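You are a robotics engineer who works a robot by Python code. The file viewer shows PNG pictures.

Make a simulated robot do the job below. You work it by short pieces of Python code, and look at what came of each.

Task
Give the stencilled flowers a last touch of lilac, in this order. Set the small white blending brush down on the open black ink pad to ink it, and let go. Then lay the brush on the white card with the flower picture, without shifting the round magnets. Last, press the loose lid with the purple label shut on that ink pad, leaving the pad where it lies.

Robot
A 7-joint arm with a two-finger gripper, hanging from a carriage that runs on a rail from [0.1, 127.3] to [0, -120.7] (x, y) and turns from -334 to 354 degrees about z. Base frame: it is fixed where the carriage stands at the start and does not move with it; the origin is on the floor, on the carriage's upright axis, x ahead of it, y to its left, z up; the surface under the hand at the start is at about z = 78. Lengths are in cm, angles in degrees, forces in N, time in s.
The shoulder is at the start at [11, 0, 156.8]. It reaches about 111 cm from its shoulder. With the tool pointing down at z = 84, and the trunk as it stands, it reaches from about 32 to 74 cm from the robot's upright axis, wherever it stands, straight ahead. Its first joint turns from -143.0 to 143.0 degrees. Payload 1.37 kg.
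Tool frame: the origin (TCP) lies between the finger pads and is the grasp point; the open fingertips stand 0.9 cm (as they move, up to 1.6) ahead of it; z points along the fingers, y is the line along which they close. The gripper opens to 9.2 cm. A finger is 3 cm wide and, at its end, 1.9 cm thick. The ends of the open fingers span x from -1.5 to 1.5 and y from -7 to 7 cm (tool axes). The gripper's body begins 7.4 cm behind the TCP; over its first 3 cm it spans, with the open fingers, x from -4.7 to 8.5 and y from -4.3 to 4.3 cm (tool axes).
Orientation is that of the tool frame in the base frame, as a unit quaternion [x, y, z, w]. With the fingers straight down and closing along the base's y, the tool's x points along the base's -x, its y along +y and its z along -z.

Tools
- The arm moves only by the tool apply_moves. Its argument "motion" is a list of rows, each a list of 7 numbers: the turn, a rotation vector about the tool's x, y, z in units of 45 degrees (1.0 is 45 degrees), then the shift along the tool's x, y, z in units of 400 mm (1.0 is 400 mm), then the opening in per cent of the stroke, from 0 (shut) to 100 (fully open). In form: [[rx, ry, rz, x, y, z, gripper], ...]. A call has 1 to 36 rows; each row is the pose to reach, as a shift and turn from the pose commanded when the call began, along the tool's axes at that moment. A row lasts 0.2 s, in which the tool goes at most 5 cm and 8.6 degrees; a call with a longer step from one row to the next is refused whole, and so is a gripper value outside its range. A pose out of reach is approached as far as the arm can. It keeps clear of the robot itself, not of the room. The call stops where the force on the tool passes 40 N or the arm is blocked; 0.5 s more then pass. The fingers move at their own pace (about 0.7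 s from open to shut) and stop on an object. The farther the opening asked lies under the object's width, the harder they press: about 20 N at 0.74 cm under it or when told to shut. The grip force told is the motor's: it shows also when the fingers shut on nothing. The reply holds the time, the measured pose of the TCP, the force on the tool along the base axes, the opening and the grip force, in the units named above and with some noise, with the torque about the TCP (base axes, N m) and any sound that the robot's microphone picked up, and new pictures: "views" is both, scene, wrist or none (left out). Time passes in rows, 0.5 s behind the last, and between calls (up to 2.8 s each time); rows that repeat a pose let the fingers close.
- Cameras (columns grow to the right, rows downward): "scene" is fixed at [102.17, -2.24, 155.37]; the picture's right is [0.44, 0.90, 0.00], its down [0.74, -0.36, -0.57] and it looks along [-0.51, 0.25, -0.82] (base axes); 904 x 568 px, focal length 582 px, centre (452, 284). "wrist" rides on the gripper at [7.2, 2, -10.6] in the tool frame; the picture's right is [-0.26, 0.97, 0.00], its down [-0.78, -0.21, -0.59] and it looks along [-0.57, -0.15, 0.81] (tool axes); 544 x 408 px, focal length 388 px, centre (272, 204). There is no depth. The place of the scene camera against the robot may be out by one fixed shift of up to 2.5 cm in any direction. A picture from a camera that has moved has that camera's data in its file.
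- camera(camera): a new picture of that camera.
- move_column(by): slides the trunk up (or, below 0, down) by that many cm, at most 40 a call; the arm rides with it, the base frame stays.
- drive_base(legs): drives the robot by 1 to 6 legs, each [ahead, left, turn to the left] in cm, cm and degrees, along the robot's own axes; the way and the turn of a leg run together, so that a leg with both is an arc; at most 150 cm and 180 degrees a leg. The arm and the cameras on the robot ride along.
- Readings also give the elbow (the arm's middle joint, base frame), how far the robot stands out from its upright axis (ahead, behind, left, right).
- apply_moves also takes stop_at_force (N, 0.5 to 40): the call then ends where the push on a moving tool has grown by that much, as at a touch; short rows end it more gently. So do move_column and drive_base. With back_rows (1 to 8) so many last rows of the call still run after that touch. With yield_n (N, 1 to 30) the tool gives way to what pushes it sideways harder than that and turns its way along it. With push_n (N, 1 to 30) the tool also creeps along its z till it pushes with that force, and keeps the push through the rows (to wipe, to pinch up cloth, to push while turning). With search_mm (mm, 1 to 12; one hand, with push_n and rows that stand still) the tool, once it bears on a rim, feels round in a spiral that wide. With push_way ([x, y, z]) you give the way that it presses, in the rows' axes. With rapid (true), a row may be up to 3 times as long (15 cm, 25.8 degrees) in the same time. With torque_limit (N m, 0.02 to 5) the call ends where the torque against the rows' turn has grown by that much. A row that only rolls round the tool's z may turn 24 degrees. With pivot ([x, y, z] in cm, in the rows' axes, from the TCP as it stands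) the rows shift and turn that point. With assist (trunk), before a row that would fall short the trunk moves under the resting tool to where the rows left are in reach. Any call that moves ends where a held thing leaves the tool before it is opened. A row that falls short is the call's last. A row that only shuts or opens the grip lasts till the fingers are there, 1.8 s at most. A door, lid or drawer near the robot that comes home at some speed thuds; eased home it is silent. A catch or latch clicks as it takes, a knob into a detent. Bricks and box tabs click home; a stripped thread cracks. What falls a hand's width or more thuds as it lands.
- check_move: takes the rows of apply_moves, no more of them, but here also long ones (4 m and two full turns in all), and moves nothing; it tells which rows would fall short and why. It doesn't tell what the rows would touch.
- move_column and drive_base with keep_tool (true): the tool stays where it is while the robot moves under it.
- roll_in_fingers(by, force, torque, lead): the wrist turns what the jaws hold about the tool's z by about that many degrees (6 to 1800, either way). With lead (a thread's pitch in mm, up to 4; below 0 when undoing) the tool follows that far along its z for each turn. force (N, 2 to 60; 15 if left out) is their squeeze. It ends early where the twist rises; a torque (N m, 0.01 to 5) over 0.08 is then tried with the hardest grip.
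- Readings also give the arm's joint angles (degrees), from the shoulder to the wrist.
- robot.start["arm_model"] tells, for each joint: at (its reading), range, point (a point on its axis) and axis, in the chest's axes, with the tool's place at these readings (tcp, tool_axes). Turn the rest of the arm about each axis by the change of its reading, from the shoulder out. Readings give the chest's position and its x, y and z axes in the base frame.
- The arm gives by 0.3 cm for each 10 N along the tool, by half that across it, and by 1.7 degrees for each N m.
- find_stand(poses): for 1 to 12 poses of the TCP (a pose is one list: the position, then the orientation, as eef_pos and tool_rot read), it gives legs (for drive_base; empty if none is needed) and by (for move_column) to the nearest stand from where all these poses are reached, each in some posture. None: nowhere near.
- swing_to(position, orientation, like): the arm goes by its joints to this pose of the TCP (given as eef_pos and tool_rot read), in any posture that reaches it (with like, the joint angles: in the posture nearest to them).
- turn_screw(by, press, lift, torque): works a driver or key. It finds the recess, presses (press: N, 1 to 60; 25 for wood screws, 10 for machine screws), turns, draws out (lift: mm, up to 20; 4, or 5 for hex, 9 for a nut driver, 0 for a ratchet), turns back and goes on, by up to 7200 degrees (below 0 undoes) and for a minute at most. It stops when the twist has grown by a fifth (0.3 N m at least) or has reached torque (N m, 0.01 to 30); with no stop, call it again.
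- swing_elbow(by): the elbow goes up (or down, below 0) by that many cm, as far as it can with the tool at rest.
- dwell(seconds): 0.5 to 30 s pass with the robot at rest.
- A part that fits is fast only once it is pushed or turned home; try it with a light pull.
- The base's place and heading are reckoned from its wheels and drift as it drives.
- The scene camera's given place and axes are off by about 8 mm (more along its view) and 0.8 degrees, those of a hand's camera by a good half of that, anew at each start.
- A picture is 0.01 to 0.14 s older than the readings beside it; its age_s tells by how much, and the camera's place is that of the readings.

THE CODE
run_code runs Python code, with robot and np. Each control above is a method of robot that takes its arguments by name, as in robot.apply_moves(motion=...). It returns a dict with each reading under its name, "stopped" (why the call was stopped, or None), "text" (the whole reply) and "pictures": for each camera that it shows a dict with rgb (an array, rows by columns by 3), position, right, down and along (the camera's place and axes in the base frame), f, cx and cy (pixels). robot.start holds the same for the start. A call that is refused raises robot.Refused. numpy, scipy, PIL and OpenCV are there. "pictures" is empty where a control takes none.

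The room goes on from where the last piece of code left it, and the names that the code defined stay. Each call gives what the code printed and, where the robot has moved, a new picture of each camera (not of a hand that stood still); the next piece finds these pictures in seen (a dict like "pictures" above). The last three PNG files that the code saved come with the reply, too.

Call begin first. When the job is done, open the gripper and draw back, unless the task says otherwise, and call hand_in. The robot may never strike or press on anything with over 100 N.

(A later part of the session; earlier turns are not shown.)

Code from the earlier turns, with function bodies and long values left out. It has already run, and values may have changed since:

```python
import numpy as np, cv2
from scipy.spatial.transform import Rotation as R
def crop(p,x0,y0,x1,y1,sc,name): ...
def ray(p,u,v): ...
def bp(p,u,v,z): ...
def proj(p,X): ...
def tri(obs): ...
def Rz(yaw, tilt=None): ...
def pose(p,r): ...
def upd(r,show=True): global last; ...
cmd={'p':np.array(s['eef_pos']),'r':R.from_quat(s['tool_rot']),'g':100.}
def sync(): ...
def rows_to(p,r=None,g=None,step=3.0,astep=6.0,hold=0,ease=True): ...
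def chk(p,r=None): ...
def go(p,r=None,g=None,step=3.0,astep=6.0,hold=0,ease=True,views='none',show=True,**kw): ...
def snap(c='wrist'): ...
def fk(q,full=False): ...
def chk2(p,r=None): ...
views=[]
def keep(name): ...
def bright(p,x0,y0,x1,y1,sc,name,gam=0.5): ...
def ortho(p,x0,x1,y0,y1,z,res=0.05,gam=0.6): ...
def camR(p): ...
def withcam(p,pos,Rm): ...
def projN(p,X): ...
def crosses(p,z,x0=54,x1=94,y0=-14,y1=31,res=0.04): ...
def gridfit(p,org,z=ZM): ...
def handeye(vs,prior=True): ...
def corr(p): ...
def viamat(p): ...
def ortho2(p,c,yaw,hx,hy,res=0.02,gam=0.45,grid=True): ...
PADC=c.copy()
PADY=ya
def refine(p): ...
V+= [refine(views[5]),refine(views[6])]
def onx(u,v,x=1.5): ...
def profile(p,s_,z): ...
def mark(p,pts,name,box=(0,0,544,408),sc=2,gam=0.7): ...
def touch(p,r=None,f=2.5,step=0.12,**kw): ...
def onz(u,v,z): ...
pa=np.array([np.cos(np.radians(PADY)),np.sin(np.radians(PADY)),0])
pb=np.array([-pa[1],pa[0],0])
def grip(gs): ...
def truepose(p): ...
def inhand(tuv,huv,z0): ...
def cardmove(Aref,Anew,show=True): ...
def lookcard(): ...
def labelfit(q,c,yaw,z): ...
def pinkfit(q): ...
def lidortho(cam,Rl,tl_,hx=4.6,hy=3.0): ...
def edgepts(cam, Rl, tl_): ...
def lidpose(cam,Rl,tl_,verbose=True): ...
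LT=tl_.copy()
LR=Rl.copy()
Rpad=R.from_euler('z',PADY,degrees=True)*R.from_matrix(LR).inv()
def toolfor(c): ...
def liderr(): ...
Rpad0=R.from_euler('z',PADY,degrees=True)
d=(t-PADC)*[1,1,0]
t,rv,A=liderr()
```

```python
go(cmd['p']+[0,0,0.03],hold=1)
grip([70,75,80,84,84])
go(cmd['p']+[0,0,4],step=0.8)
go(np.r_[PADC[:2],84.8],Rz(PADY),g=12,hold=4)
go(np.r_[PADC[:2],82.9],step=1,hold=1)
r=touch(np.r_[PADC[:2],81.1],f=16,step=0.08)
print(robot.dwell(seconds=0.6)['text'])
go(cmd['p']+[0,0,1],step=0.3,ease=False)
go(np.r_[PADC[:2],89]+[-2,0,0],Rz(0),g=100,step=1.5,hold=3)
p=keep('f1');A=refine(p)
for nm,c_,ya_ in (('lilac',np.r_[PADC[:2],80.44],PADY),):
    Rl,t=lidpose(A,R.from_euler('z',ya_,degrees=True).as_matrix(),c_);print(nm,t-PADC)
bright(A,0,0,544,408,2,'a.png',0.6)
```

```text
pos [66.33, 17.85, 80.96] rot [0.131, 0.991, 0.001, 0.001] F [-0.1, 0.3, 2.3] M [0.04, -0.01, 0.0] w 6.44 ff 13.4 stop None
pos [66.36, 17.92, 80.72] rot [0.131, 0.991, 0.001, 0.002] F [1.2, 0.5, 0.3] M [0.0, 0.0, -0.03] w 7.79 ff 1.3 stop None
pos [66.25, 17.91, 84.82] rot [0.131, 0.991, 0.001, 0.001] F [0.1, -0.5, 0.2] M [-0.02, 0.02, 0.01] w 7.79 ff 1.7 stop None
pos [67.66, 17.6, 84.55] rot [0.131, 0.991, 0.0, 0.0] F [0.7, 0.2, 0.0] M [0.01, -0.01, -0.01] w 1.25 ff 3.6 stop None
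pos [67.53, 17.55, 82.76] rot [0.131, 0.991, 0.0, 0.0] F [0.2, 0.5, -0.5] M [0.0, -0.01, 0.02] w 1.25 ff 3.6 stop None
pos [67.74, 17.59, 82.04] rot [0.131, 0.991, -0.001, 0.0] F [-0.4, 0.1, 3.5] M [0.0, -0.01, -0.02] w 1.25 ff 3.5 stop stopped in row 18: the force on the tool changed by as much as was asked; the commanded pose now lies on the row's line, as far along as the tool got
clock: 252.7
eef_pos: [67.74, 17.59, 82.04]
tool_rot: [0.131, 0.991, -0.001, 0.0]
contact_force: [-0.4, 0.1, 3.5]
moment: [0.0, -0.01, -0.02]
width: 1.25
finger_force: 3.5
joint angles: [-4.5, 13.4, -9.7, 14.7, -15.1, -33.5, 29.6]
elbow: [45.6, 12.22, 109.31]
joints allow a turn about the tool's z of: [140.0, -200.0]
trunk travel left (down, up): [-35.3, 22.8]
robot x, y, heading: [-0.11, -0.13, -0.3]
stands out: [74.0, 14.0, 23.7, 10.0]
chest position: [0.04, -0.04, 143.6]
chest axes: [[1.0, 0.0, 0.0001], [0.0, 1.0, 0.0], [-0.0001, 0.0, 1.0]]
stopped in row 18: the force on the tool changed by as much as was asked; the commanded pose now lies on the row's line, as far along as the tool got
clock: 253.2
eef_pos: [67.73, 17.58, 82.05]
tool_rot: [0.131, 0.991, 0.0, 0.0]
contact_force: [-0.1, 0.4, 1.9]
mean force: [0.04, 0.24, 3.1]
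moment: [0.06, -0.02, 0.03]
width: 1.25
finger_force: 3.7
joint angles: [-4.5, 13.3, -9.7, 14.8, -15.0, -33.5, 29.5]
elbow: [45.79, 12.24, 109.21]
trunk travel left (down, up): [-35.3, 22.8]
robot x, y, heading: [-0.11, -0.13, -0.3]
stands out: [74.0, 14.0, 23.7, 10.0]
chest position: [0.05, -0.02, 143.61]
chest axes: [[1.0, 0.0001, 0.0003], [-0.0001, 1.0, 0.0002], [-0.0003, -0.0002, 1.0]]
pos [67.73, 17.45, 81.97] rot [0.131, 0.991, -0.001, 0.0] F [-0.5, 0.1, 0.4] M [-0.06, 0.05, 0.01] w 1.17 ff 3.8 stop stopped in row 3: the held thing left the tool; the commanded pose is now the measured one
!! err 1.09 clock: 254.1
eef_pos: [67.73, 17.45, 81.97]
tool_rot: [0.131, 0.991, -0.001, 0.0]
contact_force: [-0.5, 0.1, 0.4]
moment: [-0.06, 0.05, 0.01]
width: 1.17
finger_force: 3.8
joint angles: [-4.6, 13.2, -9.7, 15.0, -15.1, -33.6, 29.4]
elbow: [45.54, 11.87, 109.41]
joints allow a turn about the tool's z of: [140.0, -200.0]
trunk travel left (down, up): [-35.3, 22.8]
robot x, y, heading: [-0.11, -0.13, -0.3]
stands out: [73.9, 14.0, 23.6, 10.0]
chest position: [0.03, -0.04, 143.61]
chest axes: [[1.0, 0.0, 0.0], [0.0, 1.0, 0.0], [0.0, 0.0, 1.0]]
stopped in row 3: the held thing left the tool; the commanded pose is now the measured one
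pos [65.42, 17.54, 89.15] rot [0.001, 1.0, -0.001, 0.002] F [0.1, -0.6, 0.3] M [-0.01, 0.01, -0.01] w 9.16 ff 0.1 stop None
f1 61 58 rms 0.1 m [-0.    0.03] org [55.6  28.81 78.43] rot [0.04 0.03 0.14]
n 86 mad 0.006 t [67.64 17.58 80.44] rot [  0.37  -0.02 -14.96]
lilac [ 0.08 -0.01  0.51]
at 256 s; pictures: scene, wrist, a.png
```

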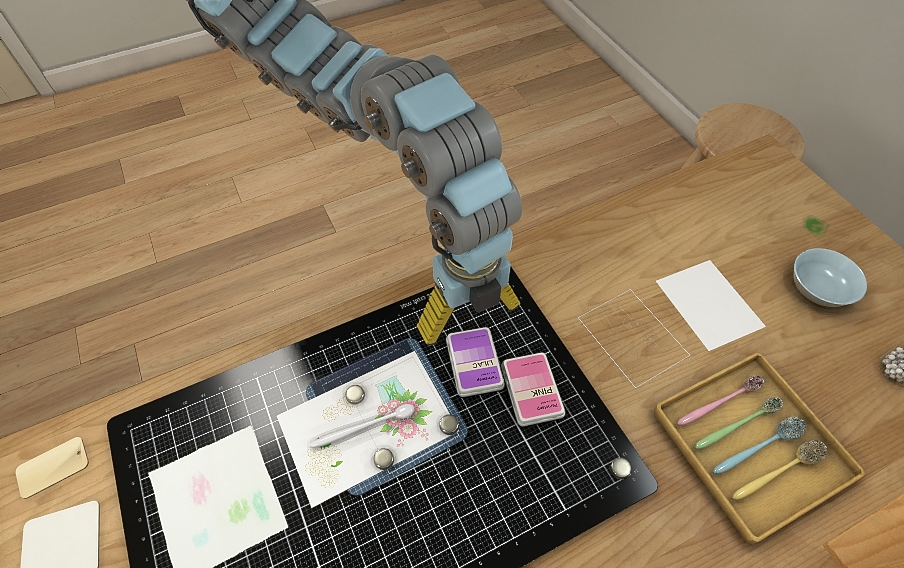

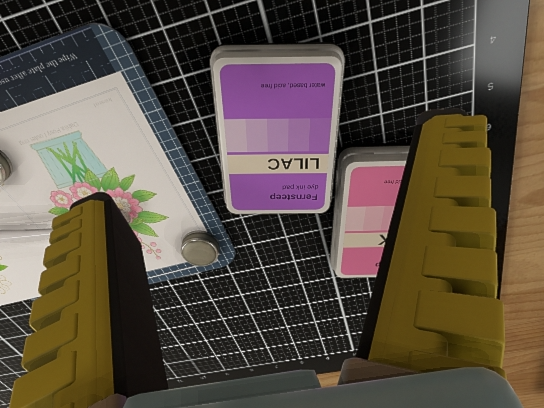

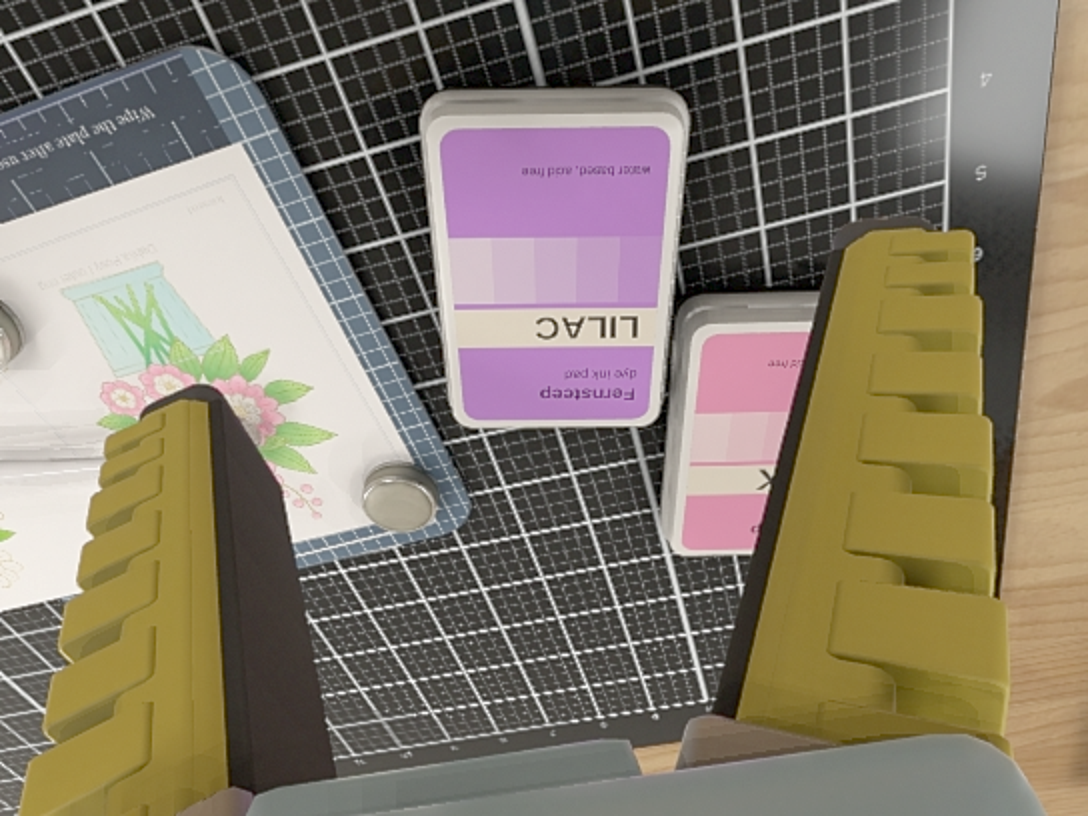

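```python
go([64,10,96],Rz(0),step=2.5,hold=2)
p=keep('f2');A=refine(p)
cardmove(V[0],A);print(pinkfit(A))
lidpose(A,R.from_euler('z',PADY,degrees=True).as_matrix(),np.r_[PADC[:2],80.44])
bright(A,0,0,544,408,2,'a.png',0.8)
r=upd(robot.move_column(by=12));sync()
go([58,30,108],Rz(0),step=2.5,hold=2)
robot.dwell(seconds=2)
sc=snap('scene');crop(sc,260,210,660,560,3,'b.png')
```

```text
pos [63.91, 10.19, 96.07] rot [0.001, 1.0, 0.0, 0.002] F [-0.6, -0.7, 0.0] M [0.0, 0.04, 0.01] w 9.16 ff 0.0 stop None
f2 78 75 rms 0.11 m [ 0.02 -0.06] org [55.57 28.66 78.51] rot [-0.01 -0.02 -0.  ]
inliers 147 turn 1.23 scale 0.999
  m1 [0.17 0.17]
  m2 [0.16 0.39]
  m3 [-0.05  0.38]
  ctr [0.16 0.26]
  end [0.37 0.28]
(array([74.11, 25.49, 80.44]), np.float64(4.2933378116529575), np.float64(9.317793519782866), 30.316781997680664, 8.362822265625, 3.4832778930664063)
n 76 mad 0.007 t [67.66 17.58 80.4 ] rot [  0.29  -0.32 -14.97]
pos [63.85, 10.31, 99.66] rot [0.001, 1.0, -0.001, 0.002] F [0.0, 0.0, 0.5] M [-0.01, 0.02, 0.01] w 9.16 ff 0.0 stop None
pos [62.43, 14.7, 101.31] rot [0.002, 1.0, -0.003, 0.006] F [-0.8, -0.6, 0.2] M [-0.03, 0.0, 0.0] w 9.16 ff 0.0 stop None
!! err 17.28 clock: 261.8
eef_pos: [62.43, 14.7, 101.31]
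tool_rot: [0.002, 1.0, -0.003, 0.006]
contact_force: [-0.8, -0.6, 0.2]
moment: [-0.03, 0.0, 0.0]
width: 9.16
finger_force: 0.0
joint angles: [11.2, 10.1, -35.2, 22.0, -69.5, -39.6, -8.9]
elbow: [40.11, 18.12, 122.64]
out of reach, approached as far as the arm can: row 4 (row 4: joint 3, 6 at its end (1 is at the shoulder); short by 2.5 cm and 1.0 degrees)
joints allow a turn about the tool's z of: [180.0, -160.0]
trunk travel left (down, up): [-37.4, 20.7]
robot x, y, heading: [-0.11, -0.13, -0.3]
stands out: [68.1, 14.0, 25.4, 10.0]
chest position: [0.04, -0.06, 145.71]
chest axes: [[1.0, 0.0, 0.0], [0.0, 1.0, 0.0], [0.0, 0.0, 1.0]]
at 264 s; pictures: scene, wrist, a.png, b.png
```

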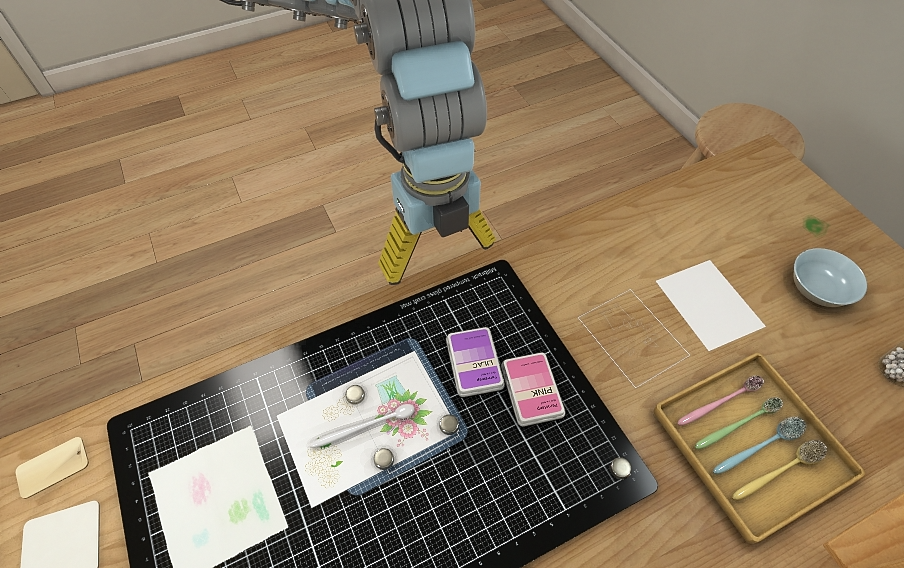

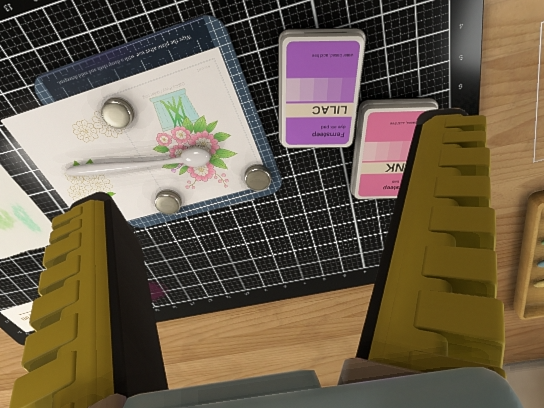

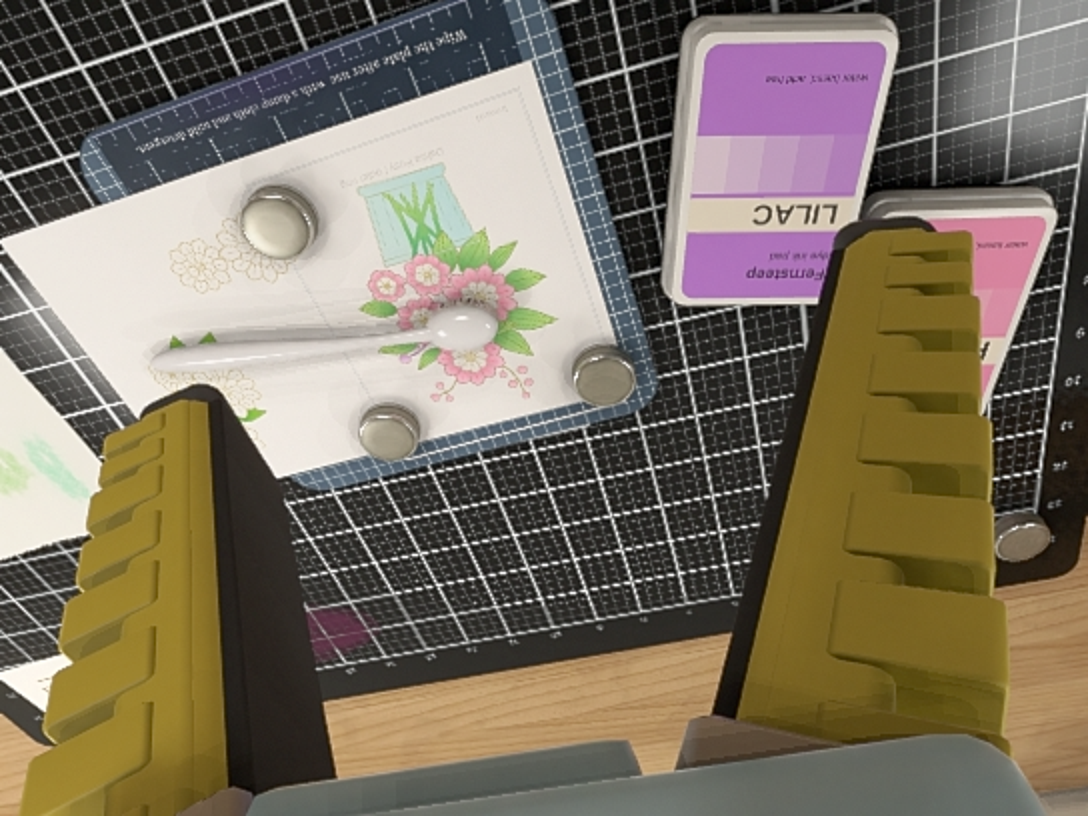

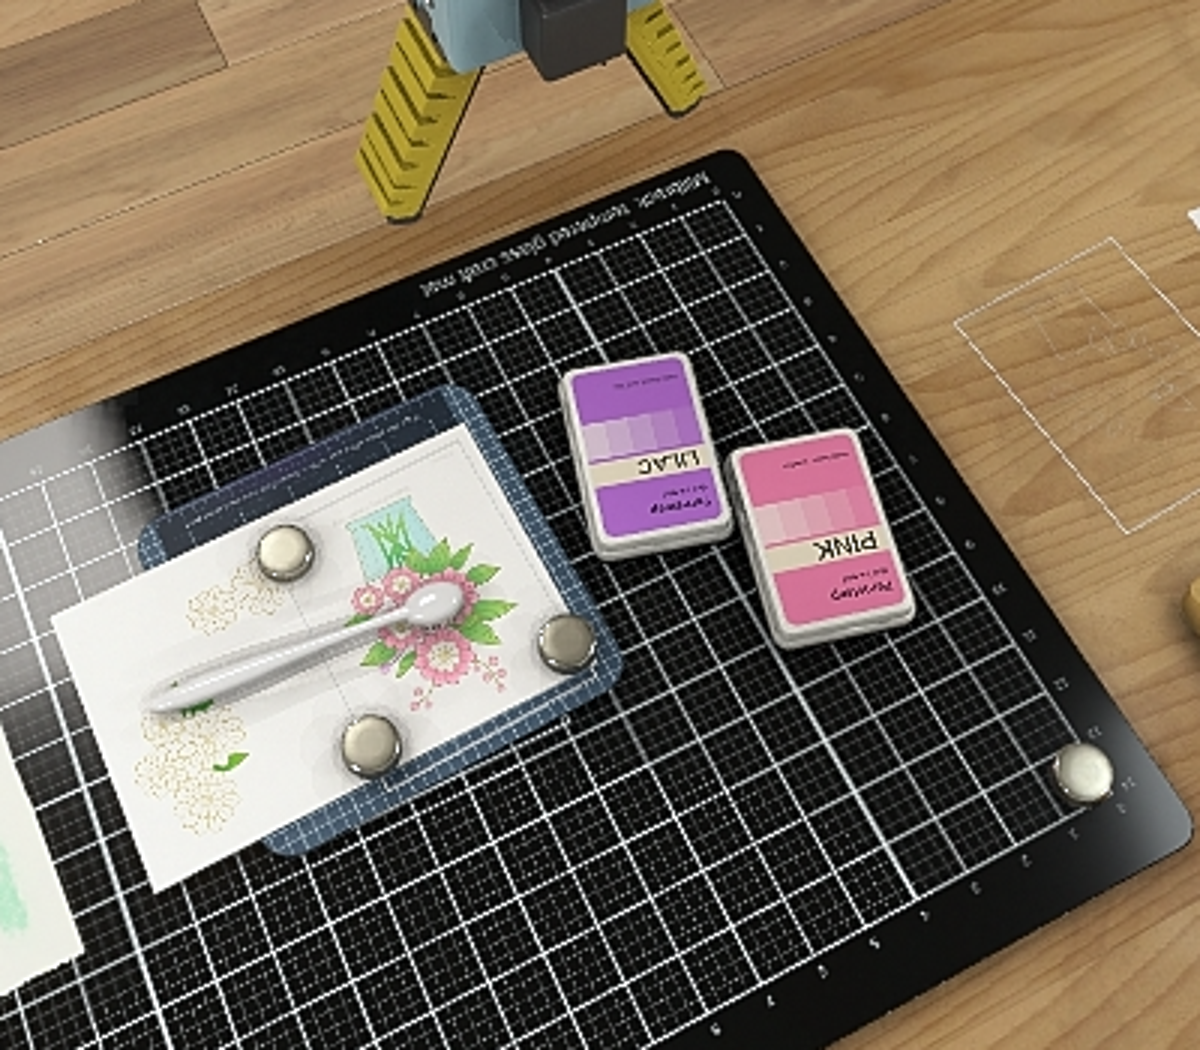

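```python
r=upd(robot.move_column(by=12));print(r['text'])
```

```text
pos [62.38, 14.78, 113.48] rot [0.002, 1.0, -0.002, 0.006] F [0.0, -0.2, 0.5] M [0.0, 0.01, -0.02] w 9.16 ff 0.1 stop None
clock: 266.1
eef_pos: [62.38, 14.78, 113.48]
tool_rot: [0.002, 1.0, -0.002, 0.006]
contact_force: [0.0, -0.2, 0.5]
moment: [0.0, 0.01, -0.02]
width: 9.16
finger_force: 0.1
joint angles: [13.3, 9.9, -36.7, 21.4, -71.1, -39.2, -8.4]
elbow: [40.22, 18.21, 135.14]
trunk travel left (down, up): [-49.4, 8.7]
robot x, y, heading: [-0.11, -0.13, -0.3]
stands out: [68.1, 14.0, 25.1, 10.1]
chest position: [-0.01, 0.08, 157.55]
chest axes: [[1.0, 0.0, 0.0], [0.0, 1.0, 0.0], [0.0, 0.0, 1.0]]
at 266 s; pictures: scene, wrist
```

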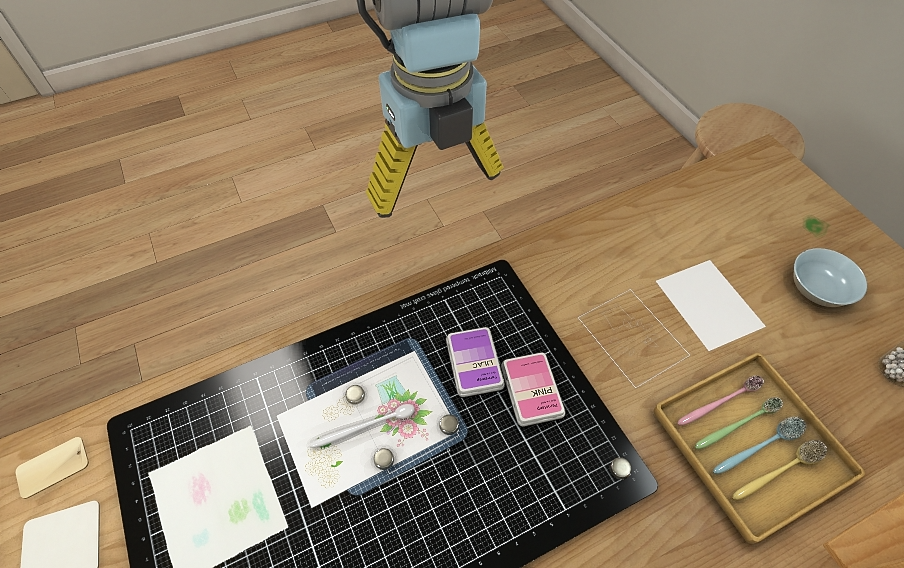

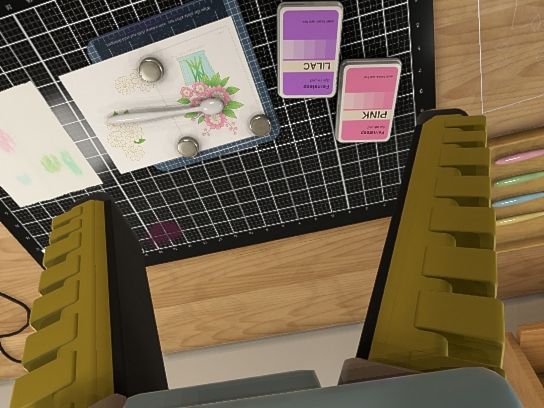

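Request:
hand_in()

```text
Handed in.
```

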